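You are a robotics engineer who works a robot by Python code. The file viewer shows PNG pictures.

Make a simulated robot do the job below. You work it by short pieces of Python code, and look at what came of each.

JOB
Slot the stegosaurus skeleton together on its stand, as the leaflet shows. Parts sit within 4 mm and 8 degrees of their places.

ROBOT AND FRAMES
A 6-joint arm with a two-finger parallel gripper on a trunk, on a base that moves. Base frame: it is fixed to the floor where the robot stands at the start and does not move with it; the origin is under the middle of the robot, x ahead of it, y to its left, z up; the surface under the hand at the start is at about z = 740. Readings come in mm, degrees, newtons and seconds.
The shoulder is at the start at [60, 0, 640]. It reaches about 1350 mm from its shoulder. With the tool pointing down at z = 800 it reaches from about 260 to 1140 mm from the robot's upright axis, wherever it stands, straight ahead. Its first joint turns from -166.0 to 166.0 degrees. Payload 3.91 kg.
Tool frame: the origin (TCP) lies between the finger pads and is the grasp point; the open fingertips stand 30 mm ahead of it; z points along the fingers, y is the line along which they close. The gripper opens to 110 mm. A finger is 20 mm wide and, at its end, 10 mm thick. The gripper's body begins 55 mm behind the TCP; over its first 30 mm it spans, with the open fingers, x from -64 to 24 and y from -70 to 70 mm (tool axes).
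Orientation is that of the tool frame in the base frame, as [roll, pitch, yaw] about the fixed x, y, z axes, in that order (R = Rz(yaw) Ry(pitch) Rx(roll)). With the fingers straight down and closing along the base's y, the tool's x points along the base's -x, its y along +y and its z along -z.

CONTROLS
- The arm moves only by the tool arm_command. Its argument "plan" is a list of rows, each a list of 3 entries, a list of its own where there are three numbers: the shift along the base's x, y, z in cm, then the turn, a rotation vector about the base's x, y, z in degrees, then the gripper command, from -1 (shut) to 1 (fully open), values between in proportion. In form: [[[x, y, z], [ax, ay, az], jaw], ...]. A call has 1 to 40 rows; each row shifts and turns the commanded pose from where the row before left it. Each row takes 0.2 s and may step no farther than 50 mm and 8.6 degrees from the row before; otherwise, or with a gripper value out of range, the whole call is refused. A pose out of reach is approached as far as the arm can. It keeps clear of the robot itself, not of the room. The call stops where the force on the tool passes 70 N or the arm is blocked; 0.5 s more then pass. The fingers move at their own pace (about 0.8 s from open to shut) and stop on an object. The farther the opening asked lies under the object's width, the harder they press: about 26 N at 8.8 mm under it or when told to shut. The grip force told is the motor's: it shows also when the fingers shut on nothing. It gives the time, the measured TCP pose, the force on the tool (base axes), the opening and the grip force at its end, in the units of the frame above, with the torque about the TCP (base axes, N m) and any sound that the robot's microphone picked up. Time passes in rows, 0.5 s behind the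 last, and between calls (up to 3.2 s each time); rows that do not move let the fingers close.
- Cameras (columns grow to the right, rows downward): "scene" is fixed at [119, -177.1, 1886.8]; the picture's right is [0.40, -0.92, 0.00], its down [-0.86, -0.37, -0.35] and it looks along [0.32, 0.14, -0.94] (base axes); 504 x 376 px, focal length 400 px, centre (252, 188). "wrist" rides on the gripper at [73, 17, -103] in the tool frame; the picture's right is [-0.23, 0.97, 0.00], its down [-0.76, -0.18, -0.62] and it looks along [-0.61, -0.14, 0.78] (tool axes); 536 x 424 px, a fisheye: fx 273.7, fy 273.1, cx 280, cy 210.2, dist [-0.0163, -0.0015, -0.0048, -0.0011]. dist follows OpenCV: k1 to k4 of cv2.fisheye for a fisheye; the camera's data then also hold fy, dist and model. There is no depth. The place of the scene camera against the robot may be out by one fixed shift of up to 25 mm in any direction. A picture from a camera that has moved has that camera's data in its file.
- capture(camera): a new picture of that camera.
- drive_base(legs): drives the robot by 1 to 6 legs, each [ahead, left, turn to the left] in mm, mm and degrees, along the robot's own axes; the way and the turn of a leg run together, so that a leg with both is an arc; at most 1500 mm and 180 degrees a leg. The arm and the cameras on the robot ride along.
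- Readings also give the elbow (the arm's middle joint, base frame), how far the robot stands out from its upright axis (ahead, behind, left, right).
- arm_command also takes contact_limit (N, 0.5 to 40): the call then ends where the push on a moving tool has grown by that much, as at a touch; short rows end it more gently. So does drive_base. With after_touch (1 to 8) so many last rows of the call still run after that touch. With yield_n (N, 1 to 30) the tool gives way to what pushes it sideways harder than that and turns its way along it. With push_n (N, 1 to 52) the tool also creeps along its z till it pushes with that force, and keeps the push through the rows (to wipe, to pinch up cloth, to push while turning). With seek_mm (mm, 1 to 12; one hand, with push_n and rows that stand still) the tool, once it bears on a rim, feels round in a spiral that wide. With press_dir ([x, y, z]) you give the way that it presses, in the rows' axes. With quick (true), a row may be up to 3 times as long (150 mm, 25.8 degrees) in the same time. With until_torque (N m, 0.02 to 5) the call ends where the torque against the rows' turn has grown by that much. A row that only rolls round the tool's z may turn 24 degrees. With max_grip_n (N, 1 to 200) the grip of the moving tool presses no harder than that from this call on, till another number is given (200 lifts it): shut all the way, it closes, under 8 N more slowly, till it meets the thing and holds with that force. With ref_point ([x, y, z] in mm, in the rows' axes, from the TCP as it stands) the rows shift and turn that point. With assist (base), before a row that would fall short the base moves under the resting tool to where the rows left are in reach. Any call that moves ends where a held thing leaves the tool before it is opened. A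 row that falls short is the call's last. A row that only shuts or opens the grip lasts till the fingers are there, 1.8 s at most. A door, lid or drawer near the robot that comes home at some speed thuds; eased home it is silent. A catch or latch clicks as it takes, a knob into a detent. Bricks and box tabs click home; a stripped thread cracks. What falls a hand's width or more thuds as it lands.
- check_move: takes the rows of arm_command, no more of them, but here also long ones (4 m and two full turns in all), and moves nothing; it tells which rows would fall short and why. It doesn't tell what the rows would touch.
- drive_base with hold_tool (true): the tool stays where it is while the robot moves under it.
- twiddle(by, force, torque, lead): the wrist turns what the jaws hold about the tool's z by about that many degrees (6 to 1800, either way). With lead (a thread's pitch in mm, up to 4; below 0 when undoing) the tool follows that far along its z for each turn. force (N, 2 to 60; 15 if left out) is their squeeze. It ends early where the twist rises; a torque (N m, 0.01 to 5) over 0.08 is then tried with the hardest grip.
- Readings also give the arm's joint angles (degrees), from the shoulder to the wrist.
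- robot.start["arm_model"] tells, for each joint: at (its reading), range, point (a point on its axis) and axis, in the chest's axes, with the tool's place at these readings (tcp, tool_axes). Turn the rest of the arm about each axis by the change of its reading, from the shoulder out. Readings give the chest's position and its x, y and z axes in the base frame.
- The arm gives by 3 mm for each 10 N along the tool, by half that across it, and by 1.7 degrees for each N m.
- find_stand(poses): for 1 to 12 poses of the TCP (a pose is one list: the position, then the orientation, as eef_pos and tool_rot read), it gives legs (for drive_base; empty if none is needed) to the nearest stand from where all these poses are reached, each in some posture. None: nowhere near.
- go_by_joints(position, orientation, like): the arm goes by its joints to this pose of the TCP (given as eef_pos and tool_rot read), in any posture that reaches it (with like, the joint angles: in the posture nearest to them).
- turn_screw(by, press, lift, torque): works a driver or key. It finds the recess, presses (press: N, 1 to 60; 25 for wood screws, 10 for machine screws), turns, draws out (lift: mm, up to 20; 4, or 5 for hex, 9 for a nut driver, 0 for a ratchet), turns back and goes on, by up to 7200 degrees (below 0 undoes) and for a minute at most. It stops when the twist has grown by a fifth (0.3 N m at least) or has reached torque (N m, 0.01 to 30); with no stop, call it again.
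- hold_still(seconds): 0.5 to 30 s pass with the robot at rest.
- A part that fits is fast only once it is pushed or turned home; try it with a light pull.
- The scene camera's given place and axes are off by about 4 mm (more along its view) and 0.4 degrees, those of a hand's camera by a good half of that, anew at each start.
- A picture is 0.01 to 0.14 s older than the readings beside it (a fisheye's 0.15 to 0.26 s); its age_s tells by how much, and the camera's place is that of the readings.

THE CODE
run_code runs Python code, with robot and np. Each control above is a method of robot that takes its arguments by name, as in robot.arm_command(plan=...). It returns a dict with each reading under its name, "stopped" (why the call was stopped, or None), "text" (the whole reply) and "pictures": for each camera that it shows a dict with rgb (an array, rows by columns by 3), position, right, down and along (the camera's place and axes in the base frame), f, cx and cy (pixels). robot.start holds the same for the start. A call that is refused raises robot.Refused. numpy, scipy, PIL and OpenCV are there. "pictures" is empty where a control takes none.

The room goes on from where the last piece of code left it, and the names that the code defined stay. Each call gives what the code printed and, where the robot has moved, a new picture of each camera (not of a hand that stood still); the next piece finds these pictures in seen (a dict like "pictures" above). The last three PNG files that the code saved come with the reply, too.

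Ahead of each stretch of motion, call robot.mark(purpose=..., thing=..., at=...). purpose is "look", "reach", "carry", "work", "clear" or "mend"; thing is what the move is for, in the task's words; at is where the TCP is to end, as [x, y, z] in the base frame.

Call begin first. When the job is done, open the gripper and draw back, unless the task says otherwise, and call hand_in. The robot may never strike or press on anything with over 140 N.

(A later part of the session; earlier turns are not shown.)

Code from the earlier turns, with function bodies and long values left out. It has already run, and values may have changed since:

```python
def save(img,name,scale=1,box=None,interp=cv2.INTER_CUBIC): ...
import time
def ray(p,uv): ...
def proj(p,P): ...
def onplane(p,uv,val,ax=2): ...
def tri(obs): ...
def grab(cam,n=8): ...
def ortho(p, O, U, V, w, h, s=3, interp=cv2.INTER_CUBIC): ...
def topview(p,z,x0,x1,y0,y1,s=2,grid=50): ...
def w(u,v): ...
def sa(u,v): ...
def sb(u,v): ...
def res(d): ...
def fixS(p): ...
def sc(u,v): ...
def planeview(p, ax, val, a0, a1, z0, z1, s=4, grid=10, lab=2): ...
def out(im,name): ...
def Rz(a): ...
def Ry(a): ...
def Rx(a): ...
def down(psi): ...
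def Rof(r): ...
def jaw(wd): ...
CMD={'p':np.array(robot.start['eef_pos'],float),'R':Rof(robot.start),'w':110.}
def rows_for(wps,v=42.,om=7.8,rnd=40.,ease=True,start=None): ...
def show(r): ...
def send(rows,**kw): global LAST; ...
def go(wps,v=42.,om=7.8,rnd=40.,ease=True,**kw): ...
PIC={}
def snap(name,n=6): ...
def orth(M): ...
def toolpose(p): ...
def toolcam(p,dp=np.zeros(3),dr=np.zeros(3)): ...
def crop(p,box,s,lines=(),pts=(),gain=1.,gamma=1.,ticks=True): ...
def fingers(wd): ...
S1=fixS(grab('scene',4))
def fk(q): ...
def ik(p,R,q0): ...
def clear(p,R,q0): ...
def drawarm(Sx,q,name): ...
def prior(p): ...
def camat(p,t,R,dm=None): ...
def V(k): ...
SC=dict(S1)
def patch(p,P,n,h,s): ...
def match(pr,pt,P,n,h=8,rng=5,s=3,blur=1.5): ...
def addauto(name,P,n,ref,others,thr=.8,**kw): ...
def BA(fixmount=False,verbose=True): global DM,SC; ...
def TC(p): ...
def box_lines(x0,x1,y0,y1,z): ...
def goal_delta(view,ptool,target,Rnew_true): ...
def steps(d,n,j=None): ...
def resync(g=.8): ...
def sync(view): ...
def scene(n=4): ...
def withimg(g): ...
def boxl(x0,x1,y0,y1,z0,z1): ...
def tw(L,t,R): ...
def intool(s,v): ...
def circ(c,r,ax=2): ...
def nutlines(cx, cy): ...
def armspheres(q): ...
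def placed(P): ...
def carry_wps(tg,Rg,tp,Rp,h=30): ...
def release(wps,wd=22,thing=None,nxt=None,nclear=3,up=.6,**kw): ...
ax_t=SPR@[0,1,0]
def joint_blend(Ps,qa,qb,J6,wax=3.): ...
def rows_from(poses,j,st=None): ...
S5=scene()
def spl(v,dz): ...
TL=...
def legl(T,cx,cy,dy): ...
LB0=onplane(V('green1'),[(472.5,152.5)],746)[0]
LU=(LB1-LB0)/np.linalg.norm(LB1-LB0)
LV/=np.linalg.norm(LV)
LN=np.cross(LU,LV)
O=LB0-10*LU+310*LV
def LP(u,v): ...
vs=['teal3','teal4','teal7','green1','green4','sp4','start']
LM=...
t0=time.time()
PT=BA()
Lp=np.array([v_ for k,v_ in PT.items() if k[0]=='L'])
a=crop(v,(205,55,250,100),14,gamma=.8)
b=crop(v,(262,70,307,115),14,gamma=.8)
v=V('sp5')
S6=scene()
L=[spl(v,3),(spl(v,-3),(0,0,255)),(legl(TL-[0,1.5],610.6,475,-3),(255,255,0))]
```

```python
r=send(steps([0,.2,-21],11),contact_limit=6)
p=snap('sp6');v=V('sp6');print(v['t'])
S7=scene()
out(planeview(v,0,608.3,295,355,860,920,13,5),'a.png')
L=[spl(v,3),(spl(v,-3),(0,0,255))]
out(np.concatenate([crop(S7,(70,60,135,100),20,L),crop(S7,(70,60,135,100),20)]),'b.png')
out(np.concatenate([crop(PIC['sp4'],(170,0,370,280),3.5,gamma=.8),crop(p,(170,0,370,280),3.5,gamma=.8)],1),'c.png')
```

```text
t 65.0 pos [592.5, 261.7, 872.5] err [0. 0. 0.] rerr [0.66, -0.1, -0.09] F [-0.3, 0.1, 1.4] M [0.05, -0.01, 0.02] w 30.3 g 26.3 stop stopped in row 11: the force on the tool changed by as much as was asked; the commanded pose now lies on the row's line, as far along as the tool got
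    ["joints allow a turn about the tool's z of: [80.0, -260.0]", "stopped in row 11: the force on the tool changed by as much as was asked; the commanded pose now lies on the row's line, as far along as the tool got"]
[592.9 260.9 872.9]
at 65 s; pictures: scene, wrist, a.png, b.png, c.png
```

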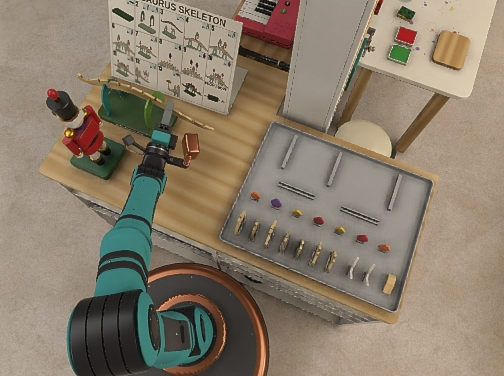

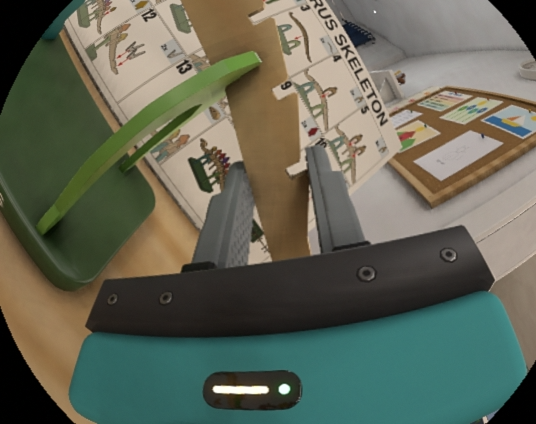

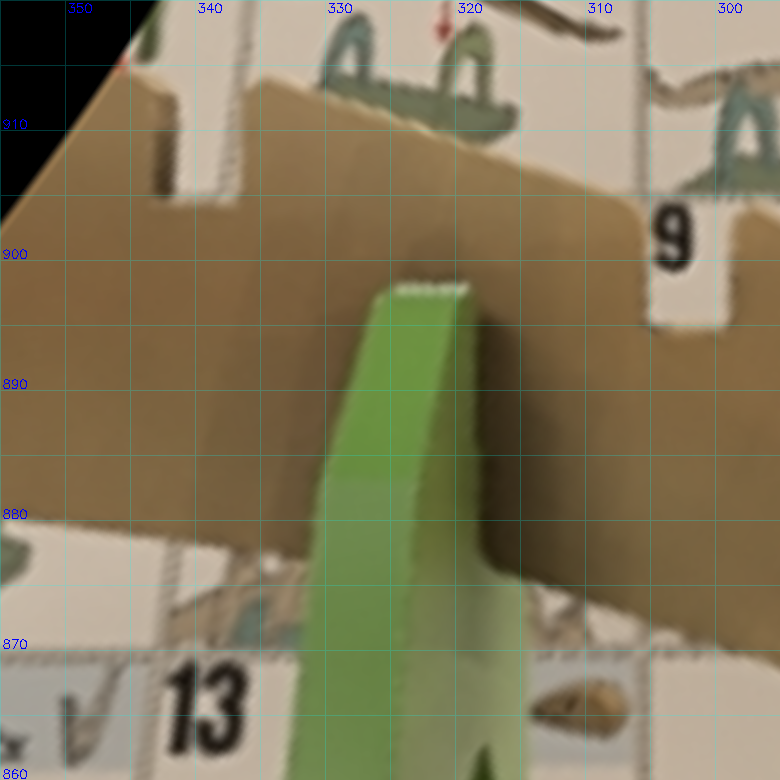

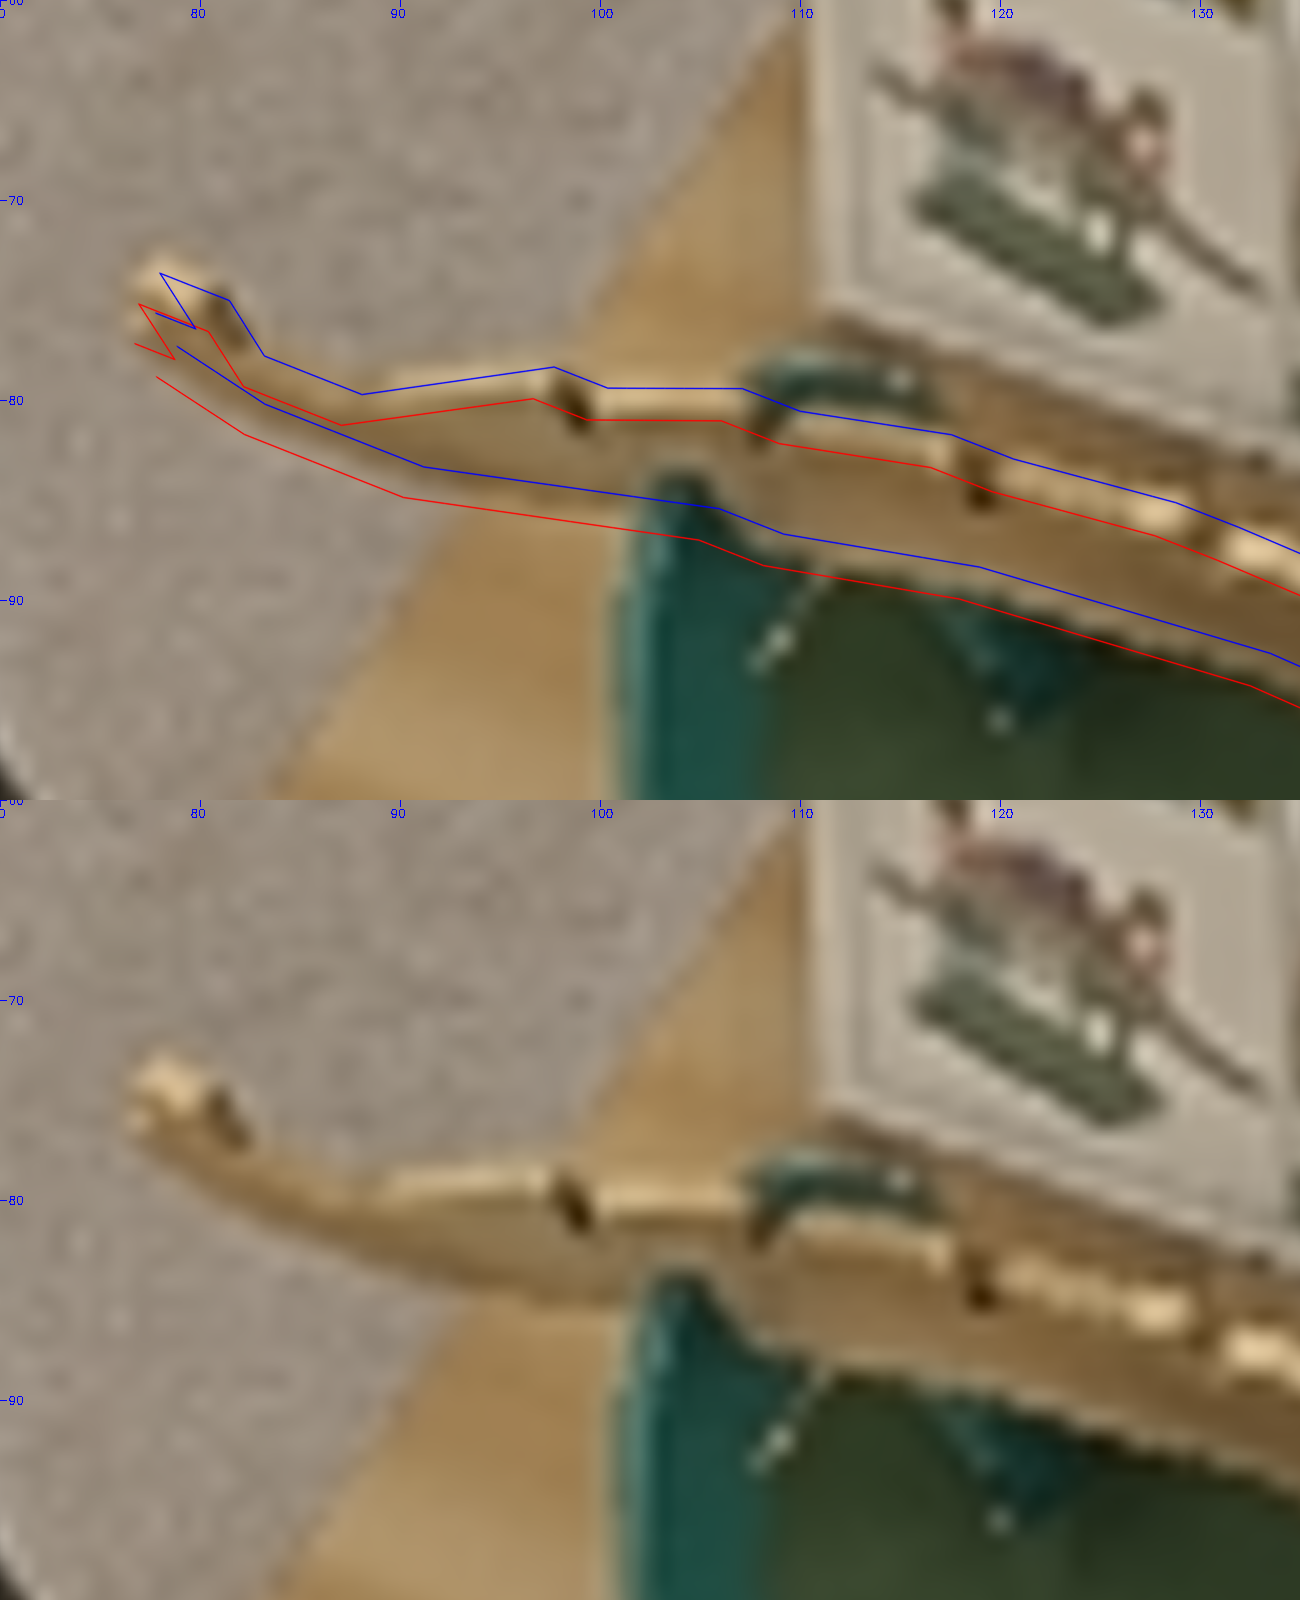

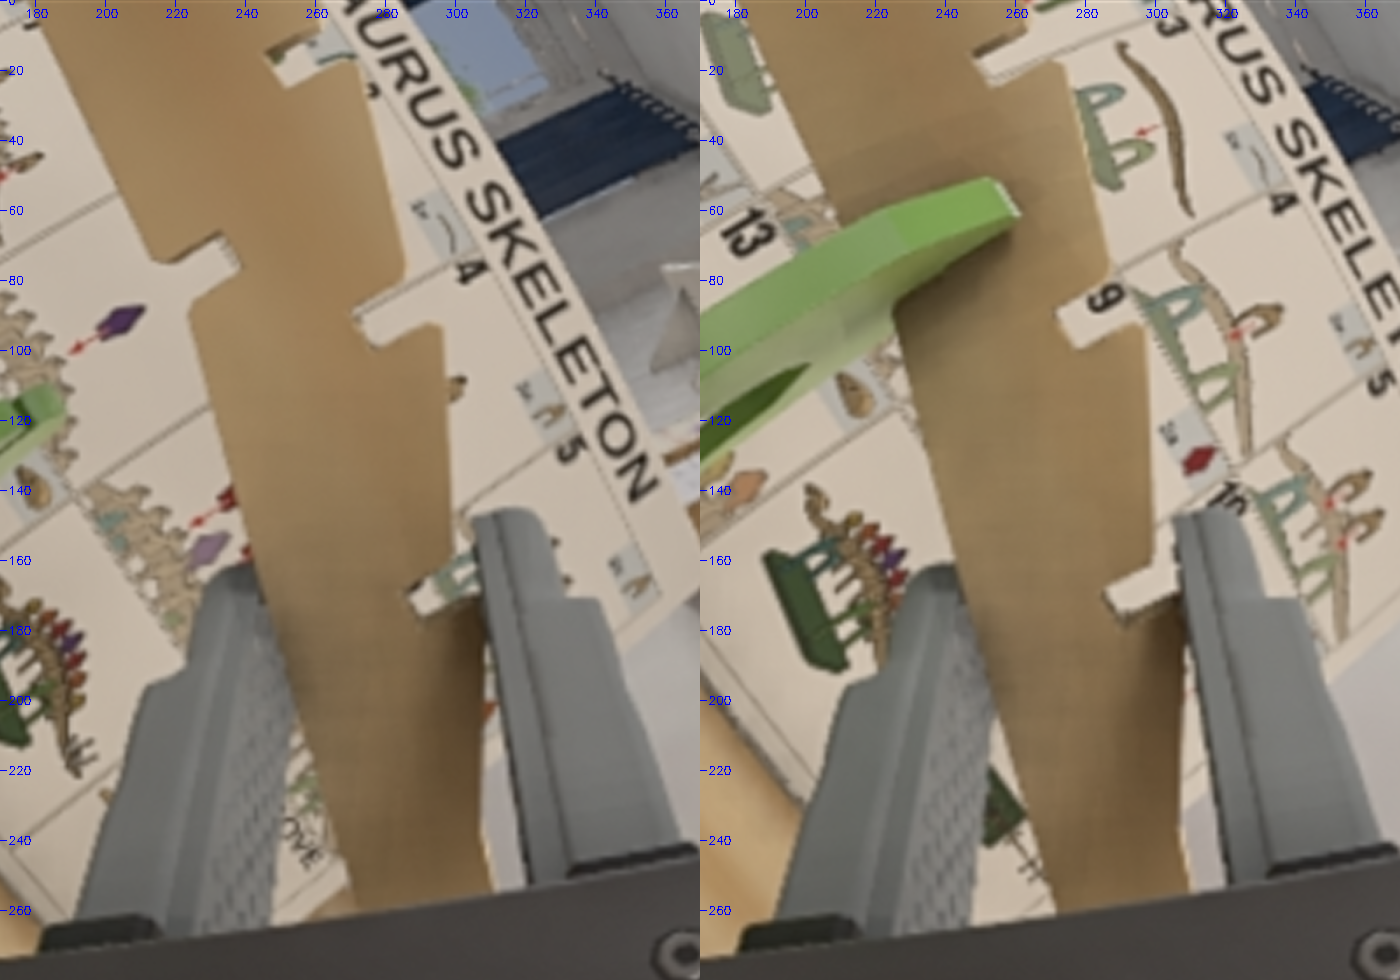

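```python
sync('sp6')
piv=np.array([611.3,322.5,886.5]);Rr=Rx(-1.7)
tn=piv+Rr@(CMD['p']-piv)
robot.mark(purpose='work',thing='spine',at=tn.tolist())
rows=rows_from([(piv+Rx(-1.7*u)@(CMD['p']-piv),Rx(-1.7*u)@CMD['R']) for u in(.35,.7,1,1,1)],-1)
r=send(rows)
p=snap('sp7');v=V('sp7');print(v['t'],np.round(v['R']@ax_t,4).tolist())
S8=scene()
out(np.concatenate([crop(S7,(70,60,135,100),20),crop(S8,(70,60,135,100),20)]),'b.png')
out(np.concatenate([crop(PIC['sp4'],(170,0,370,280),3.5,gamma=.8),crop(p,(170,0,370,280),3.5,gamma=.8)],1),'c.png')
```

```text
t 66.0 pos [592.5, 260.4, 874.1] err [-0.4 -0.2 -0.6] rerr [-0.25, 0.21, 0.2] F [-0.1, 0.3, 1.3] M [0.28, -0.02, 0.06] w 30.3 g 25.7 stop None
    ['mean force: [0.17, -0.09, 0.05]', "joints allow a turn about the tool's z of: [80.0, -260.0]"]
[592.6 260.2 874.7] [-0.0068, 0.9999, -0.0149]
at 66 s; pictures: scene, wrist, b.png, c.png
```

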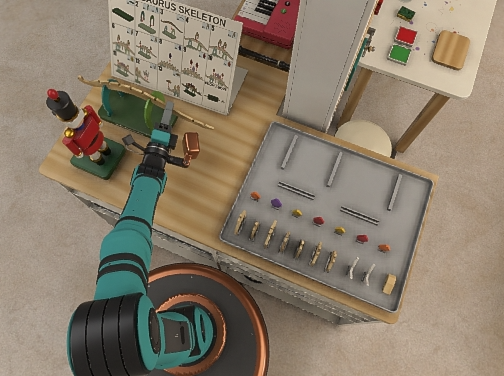

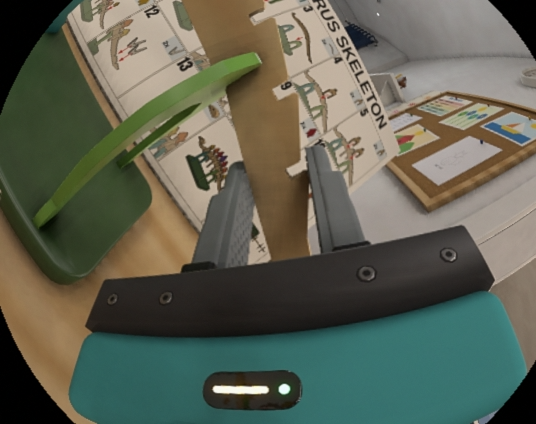

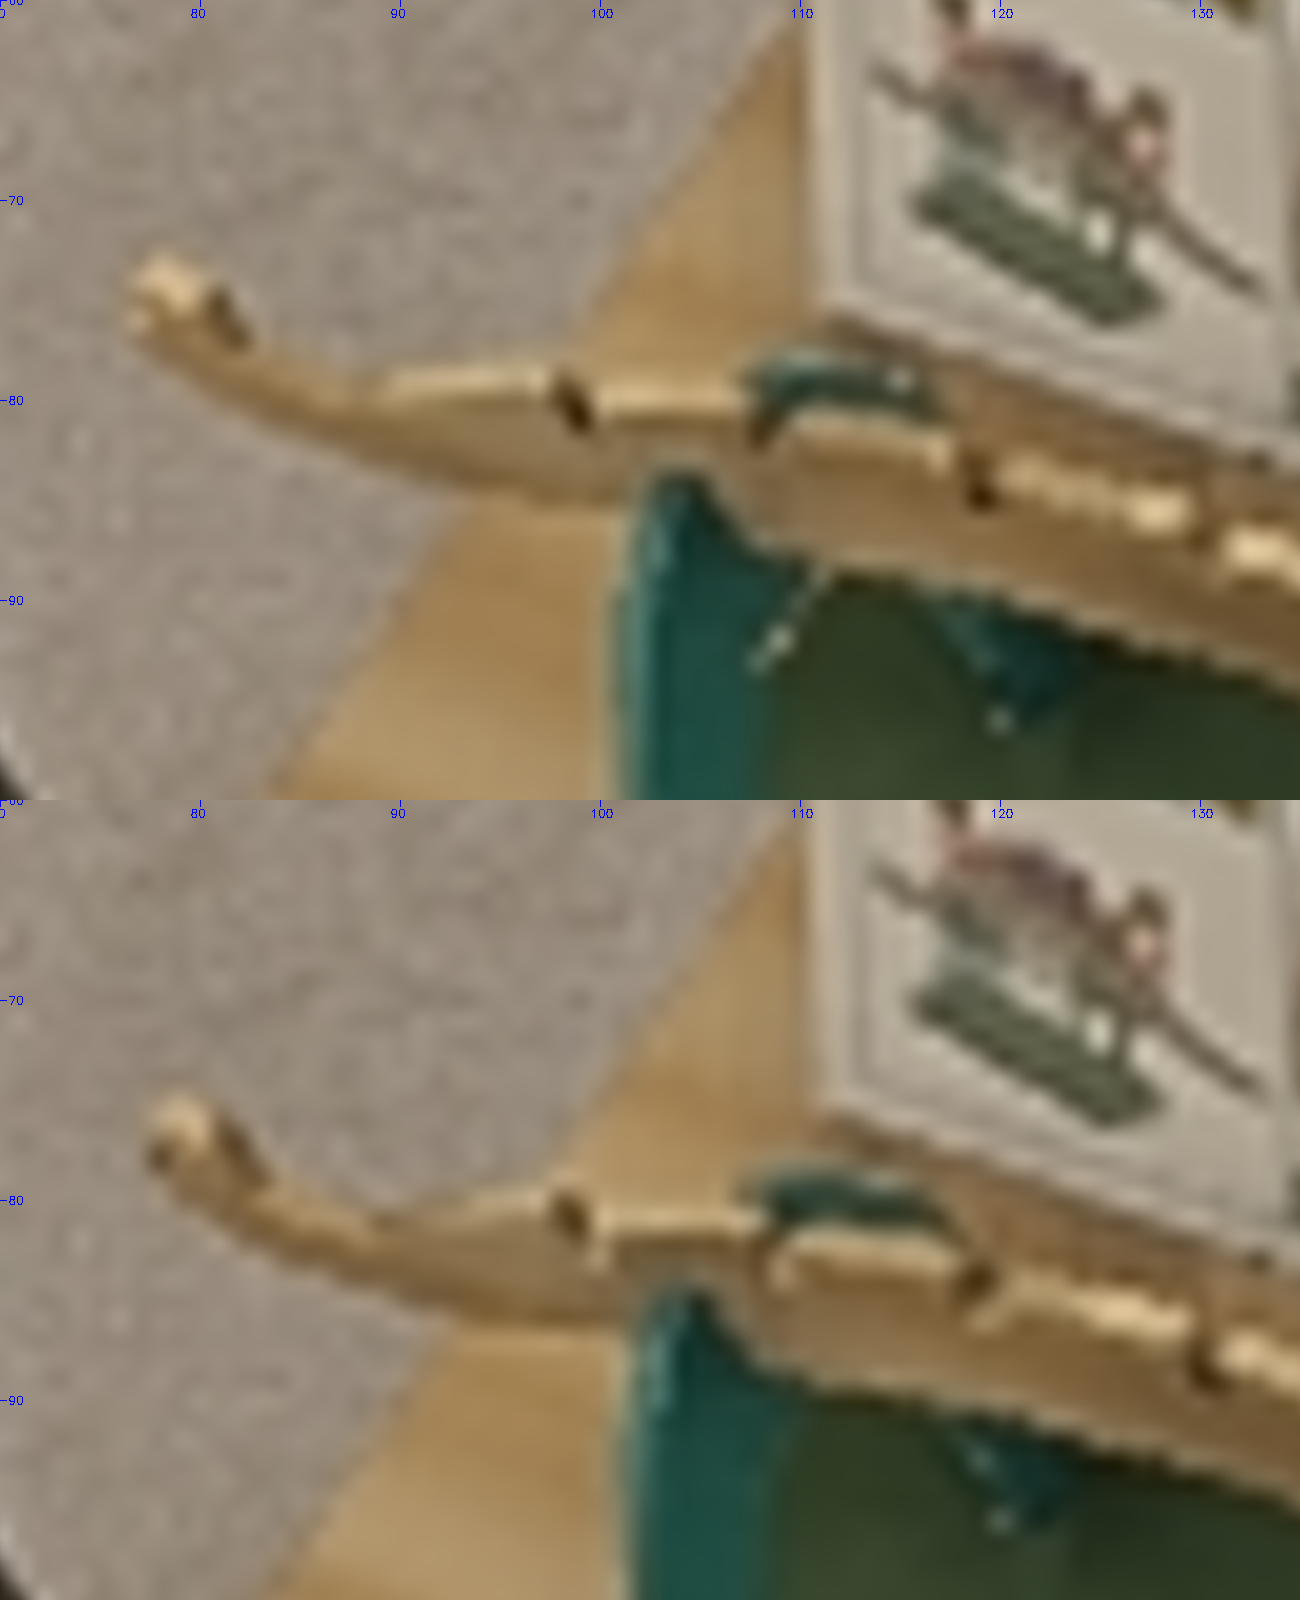

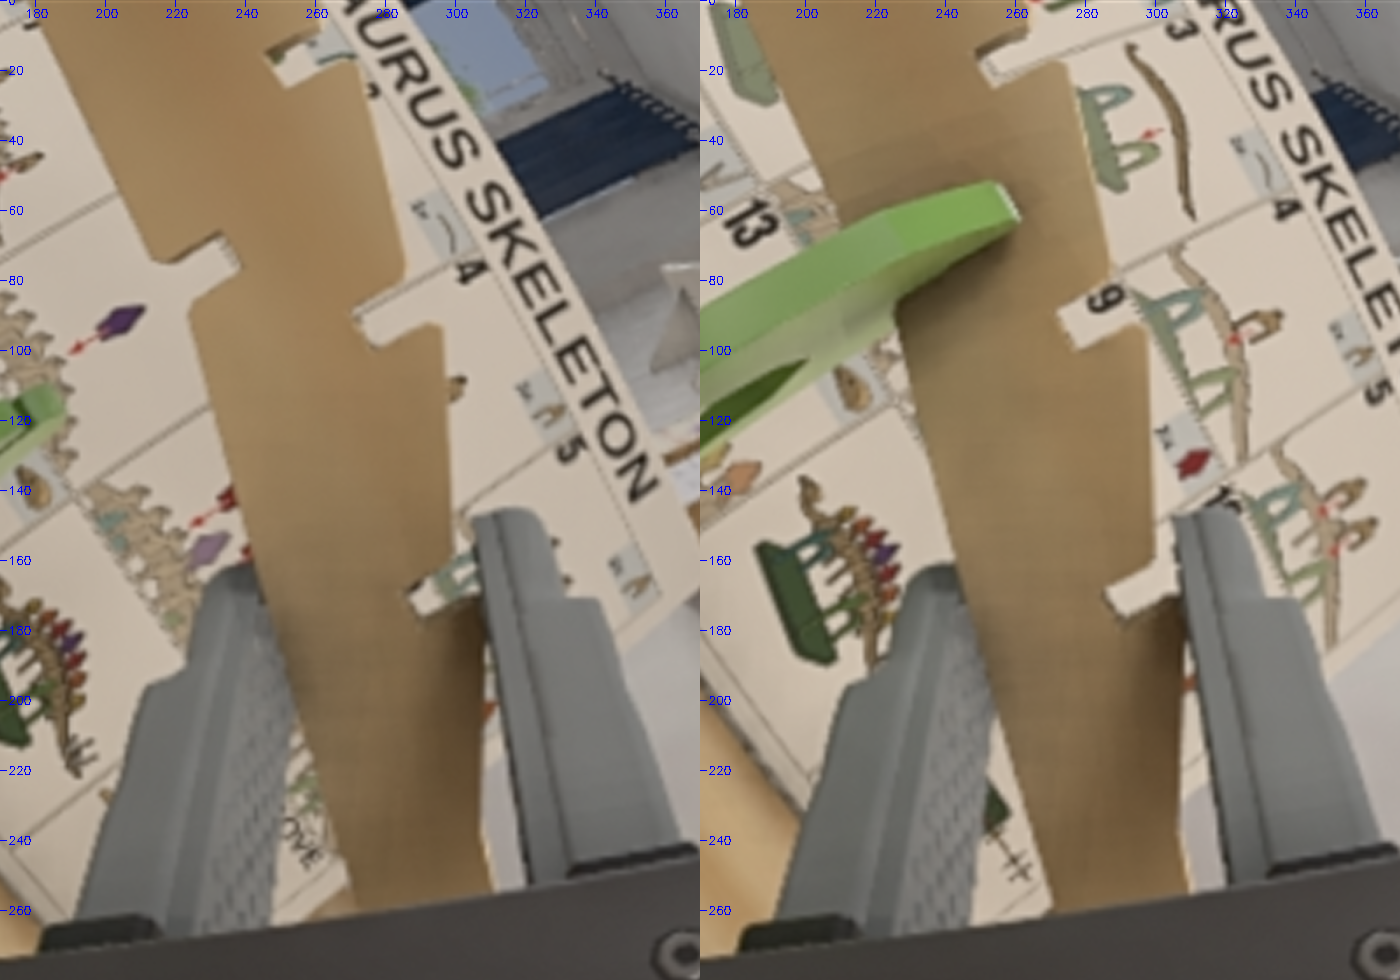

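```python
O2=O+LN*2.5
a=ortho(V('sp7'),O2+LU*250-LV*35,LU,-LV,185,95,7.5);b=ortho(V('sp4'),O2+LU*10-LV*125,LU,-LV,185,95,7.5)
out(np.concatenate([a,b]),'a.png')
a=ortho(V('sp4'),O2+LU*170-LV*210,LU,-LV,185,95,7.5);b=ortho(V('sp4'),O2+LU*10-LV*210,LU,-LV,185,95,7.5)
out(np.concatenate([a,b]),'b.png')
out(np.concatenate([topview(V('teal1'),756,345,460,-330,-30,4.6,10),topview(V('green0'),756,345,460,-520,-220,4.6,10)]),'c.png')
```

```text
at 66 s; pictures: a.png, b.png, c.png
```

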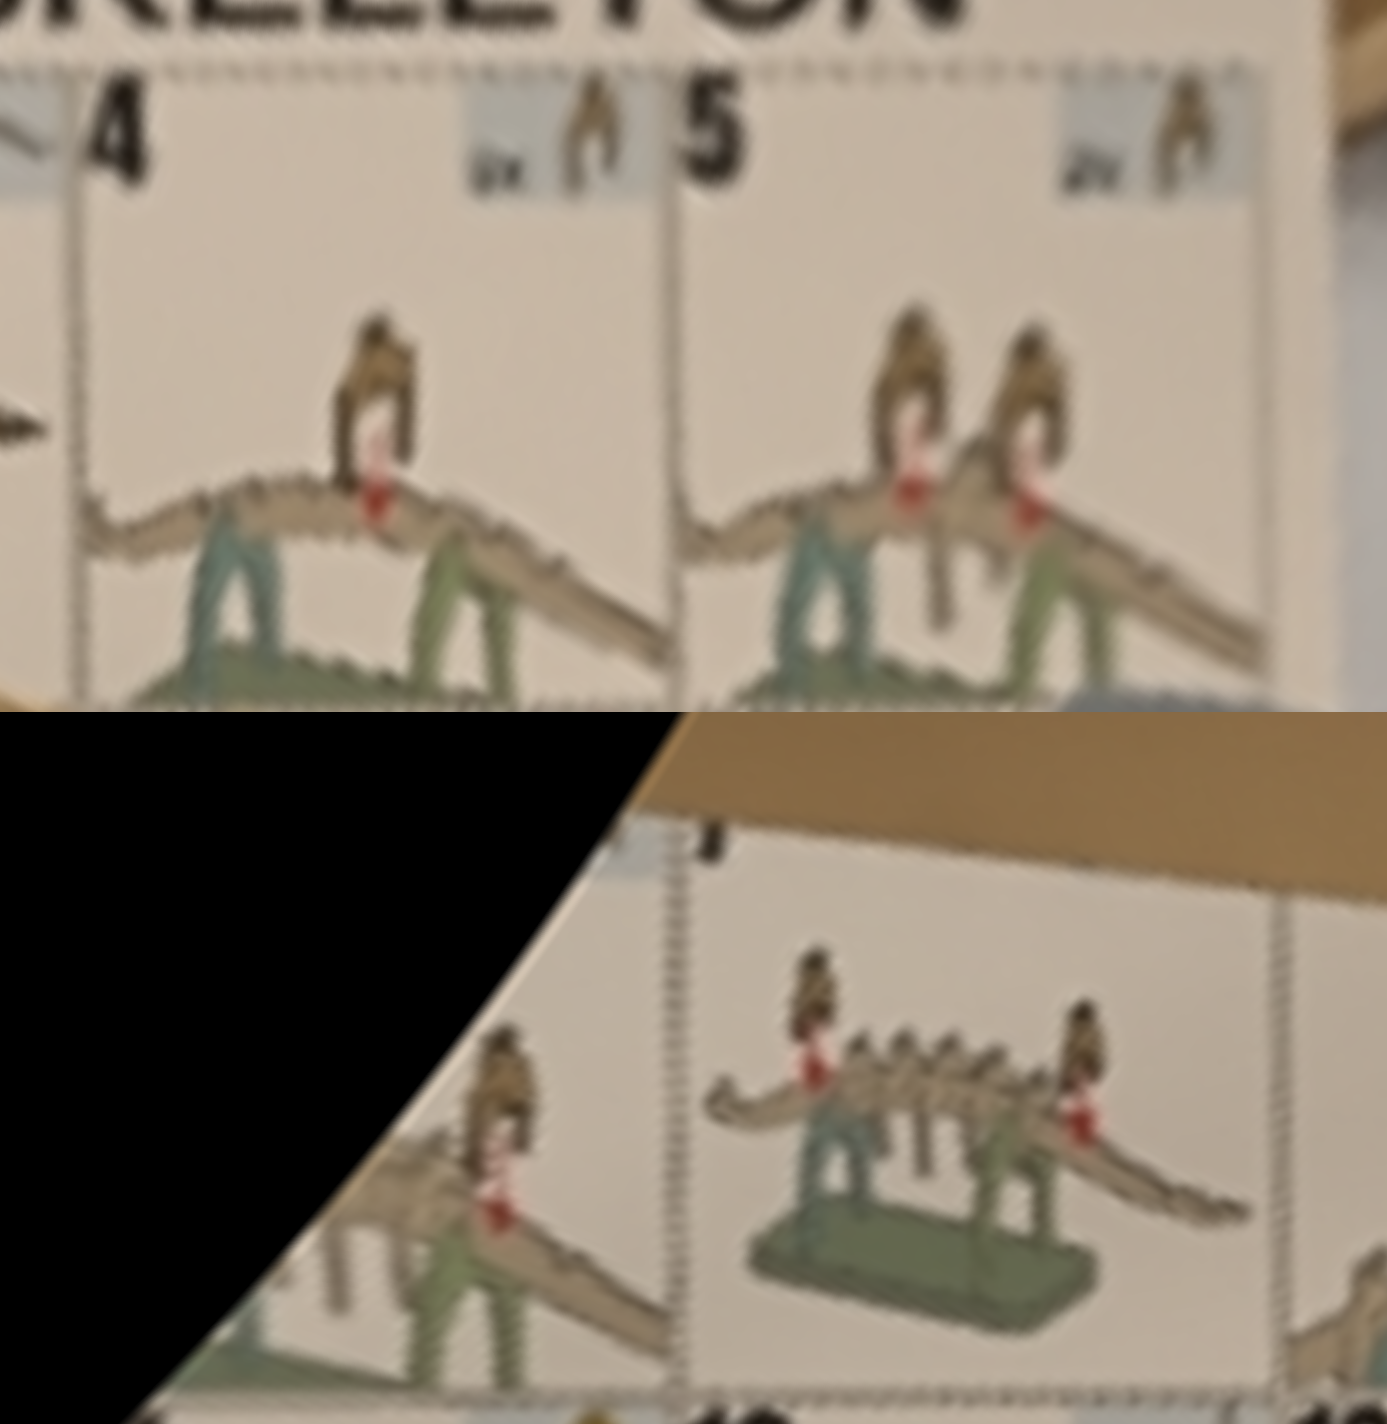

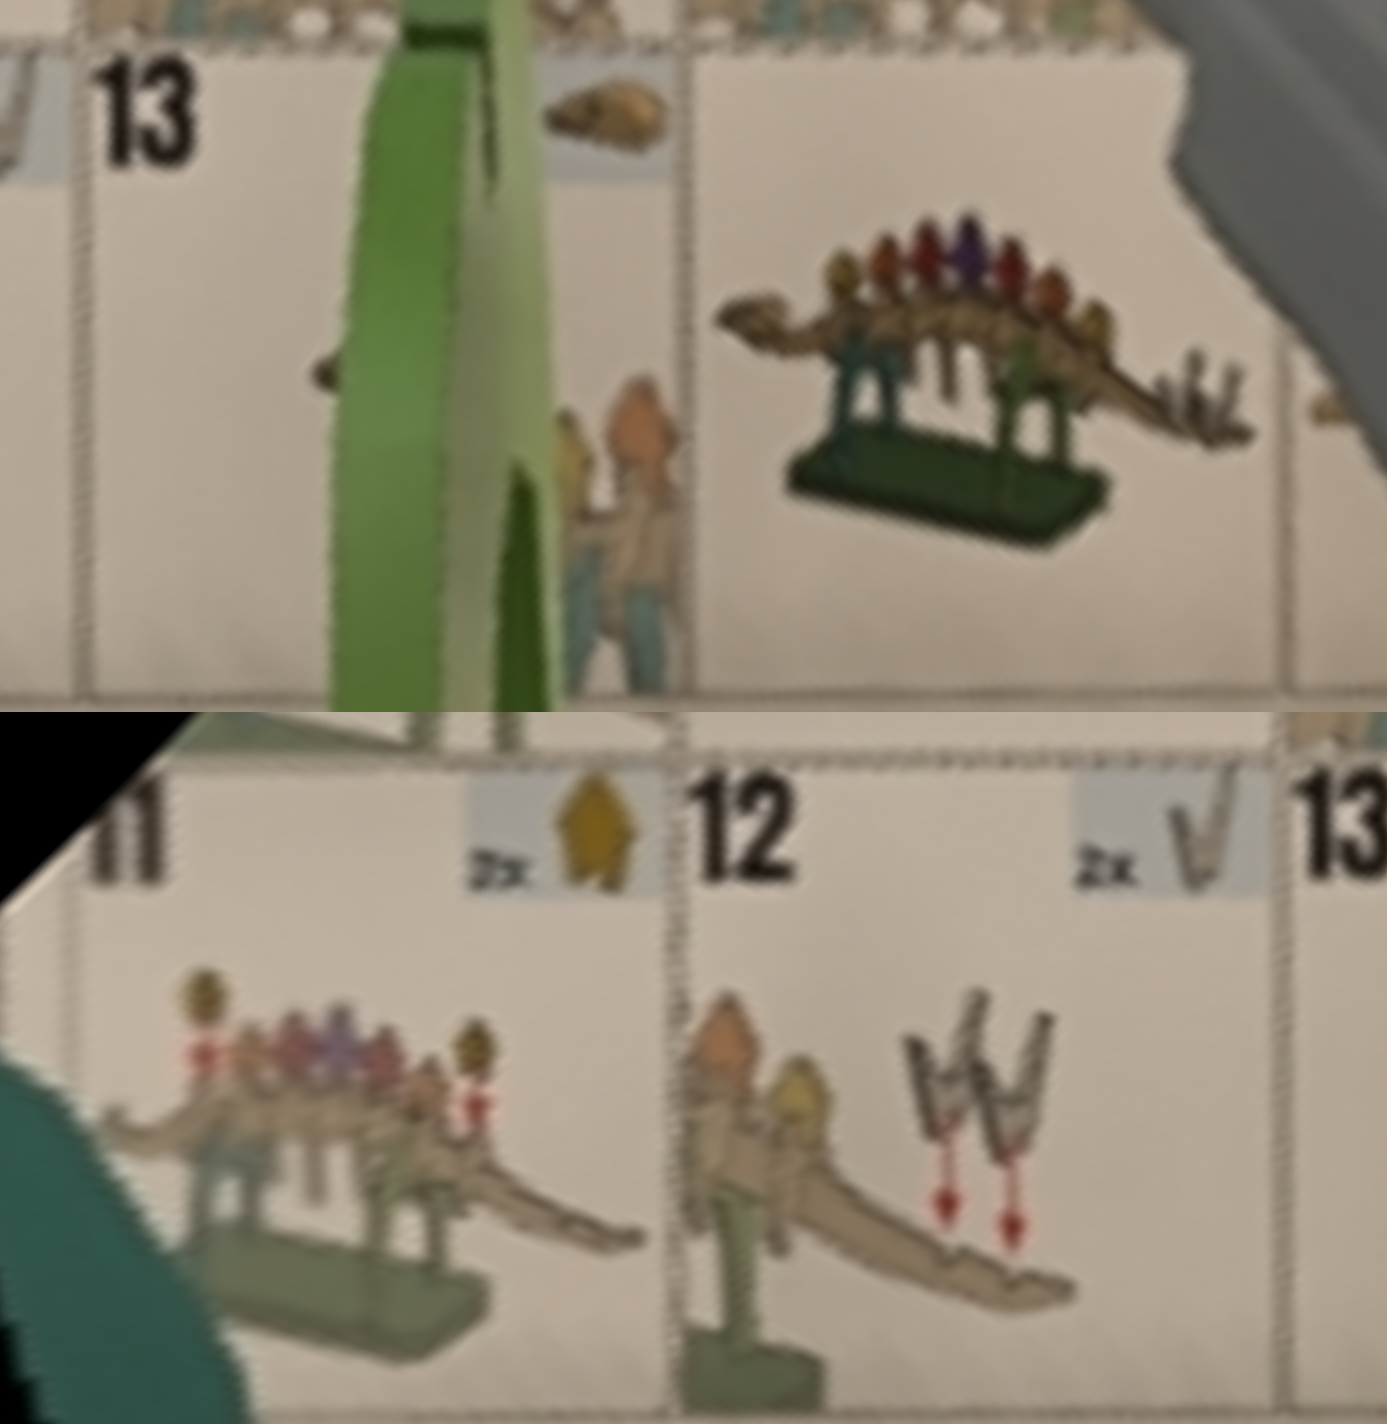

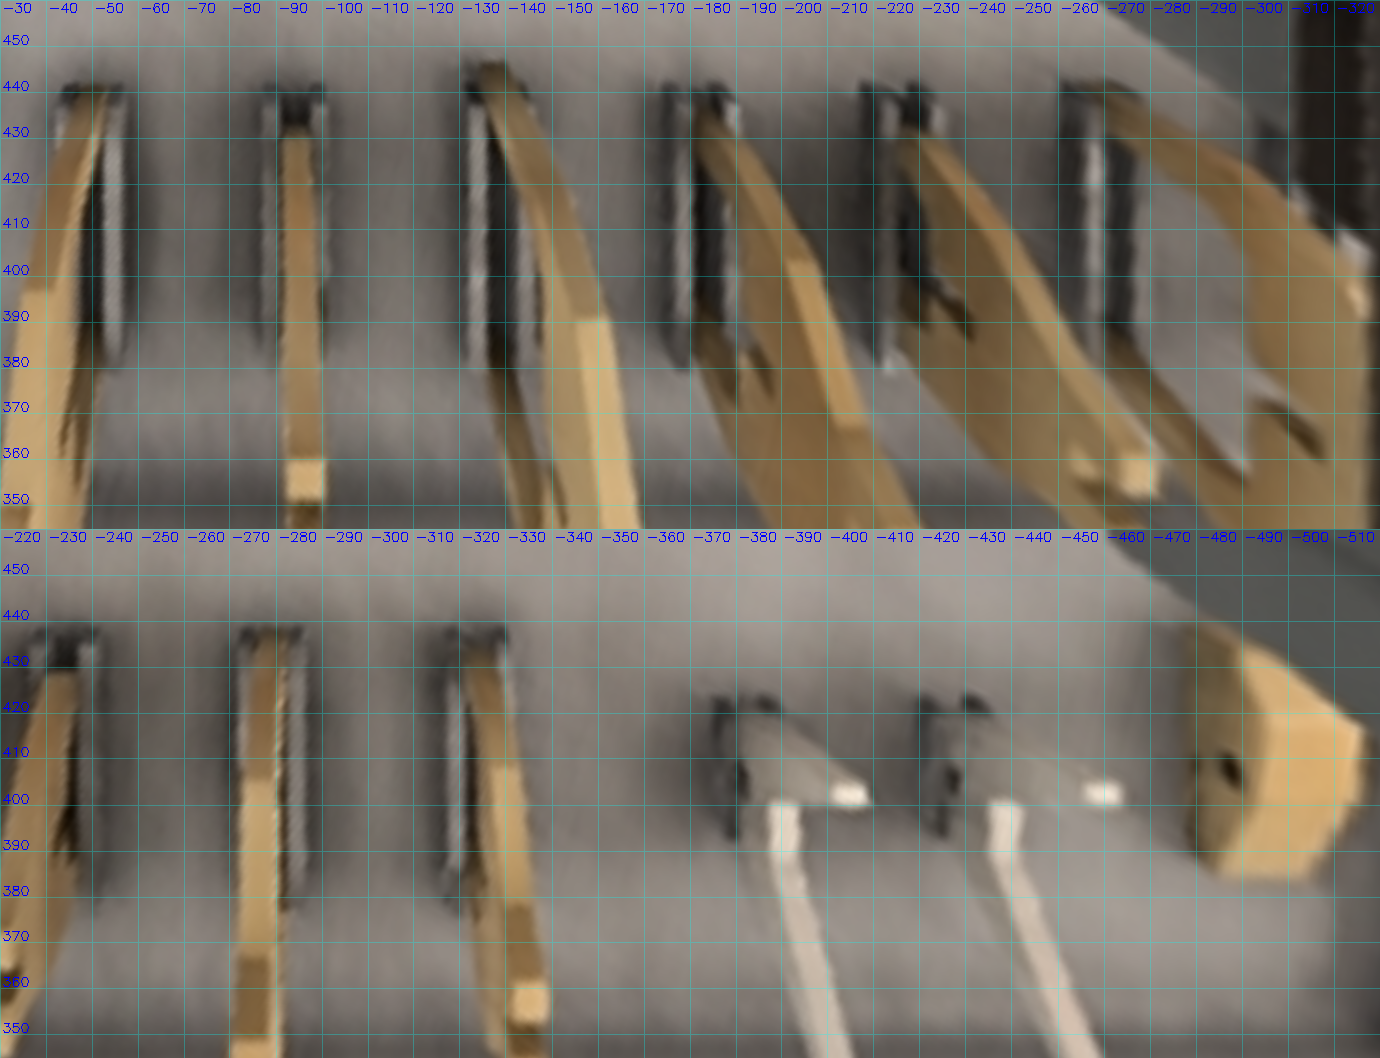

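```python
RY=[-48.5,-94.5,-140,-186,-232,-278.5,-324.5]
ims=[]
for k in ['teal0','start']:
    ims.append(np.concatenate([planeview(V(k),1,y+3,365,450,740,870,2.4,10) for y in RY],1))
ims.append(np.concatenate([planeview(V('teal1'),1,y+3,365,450,740,870,2.4,10) for y in RY],1))
out(np.concatenate(ims),'a.png')
out(crop(V('teal0'),(55,20,205,260),5.5),'b.png')
out(np.concatenate([planeview(V('start'),1,RY[5]+3,365,450,740,870,7,10),planeview(V('start'),1,RY[6]+3,365,450,740,870,7,10)],1),'c.png')
```

```text
at 66 s; pictures: a.png, b.png, c.png
```

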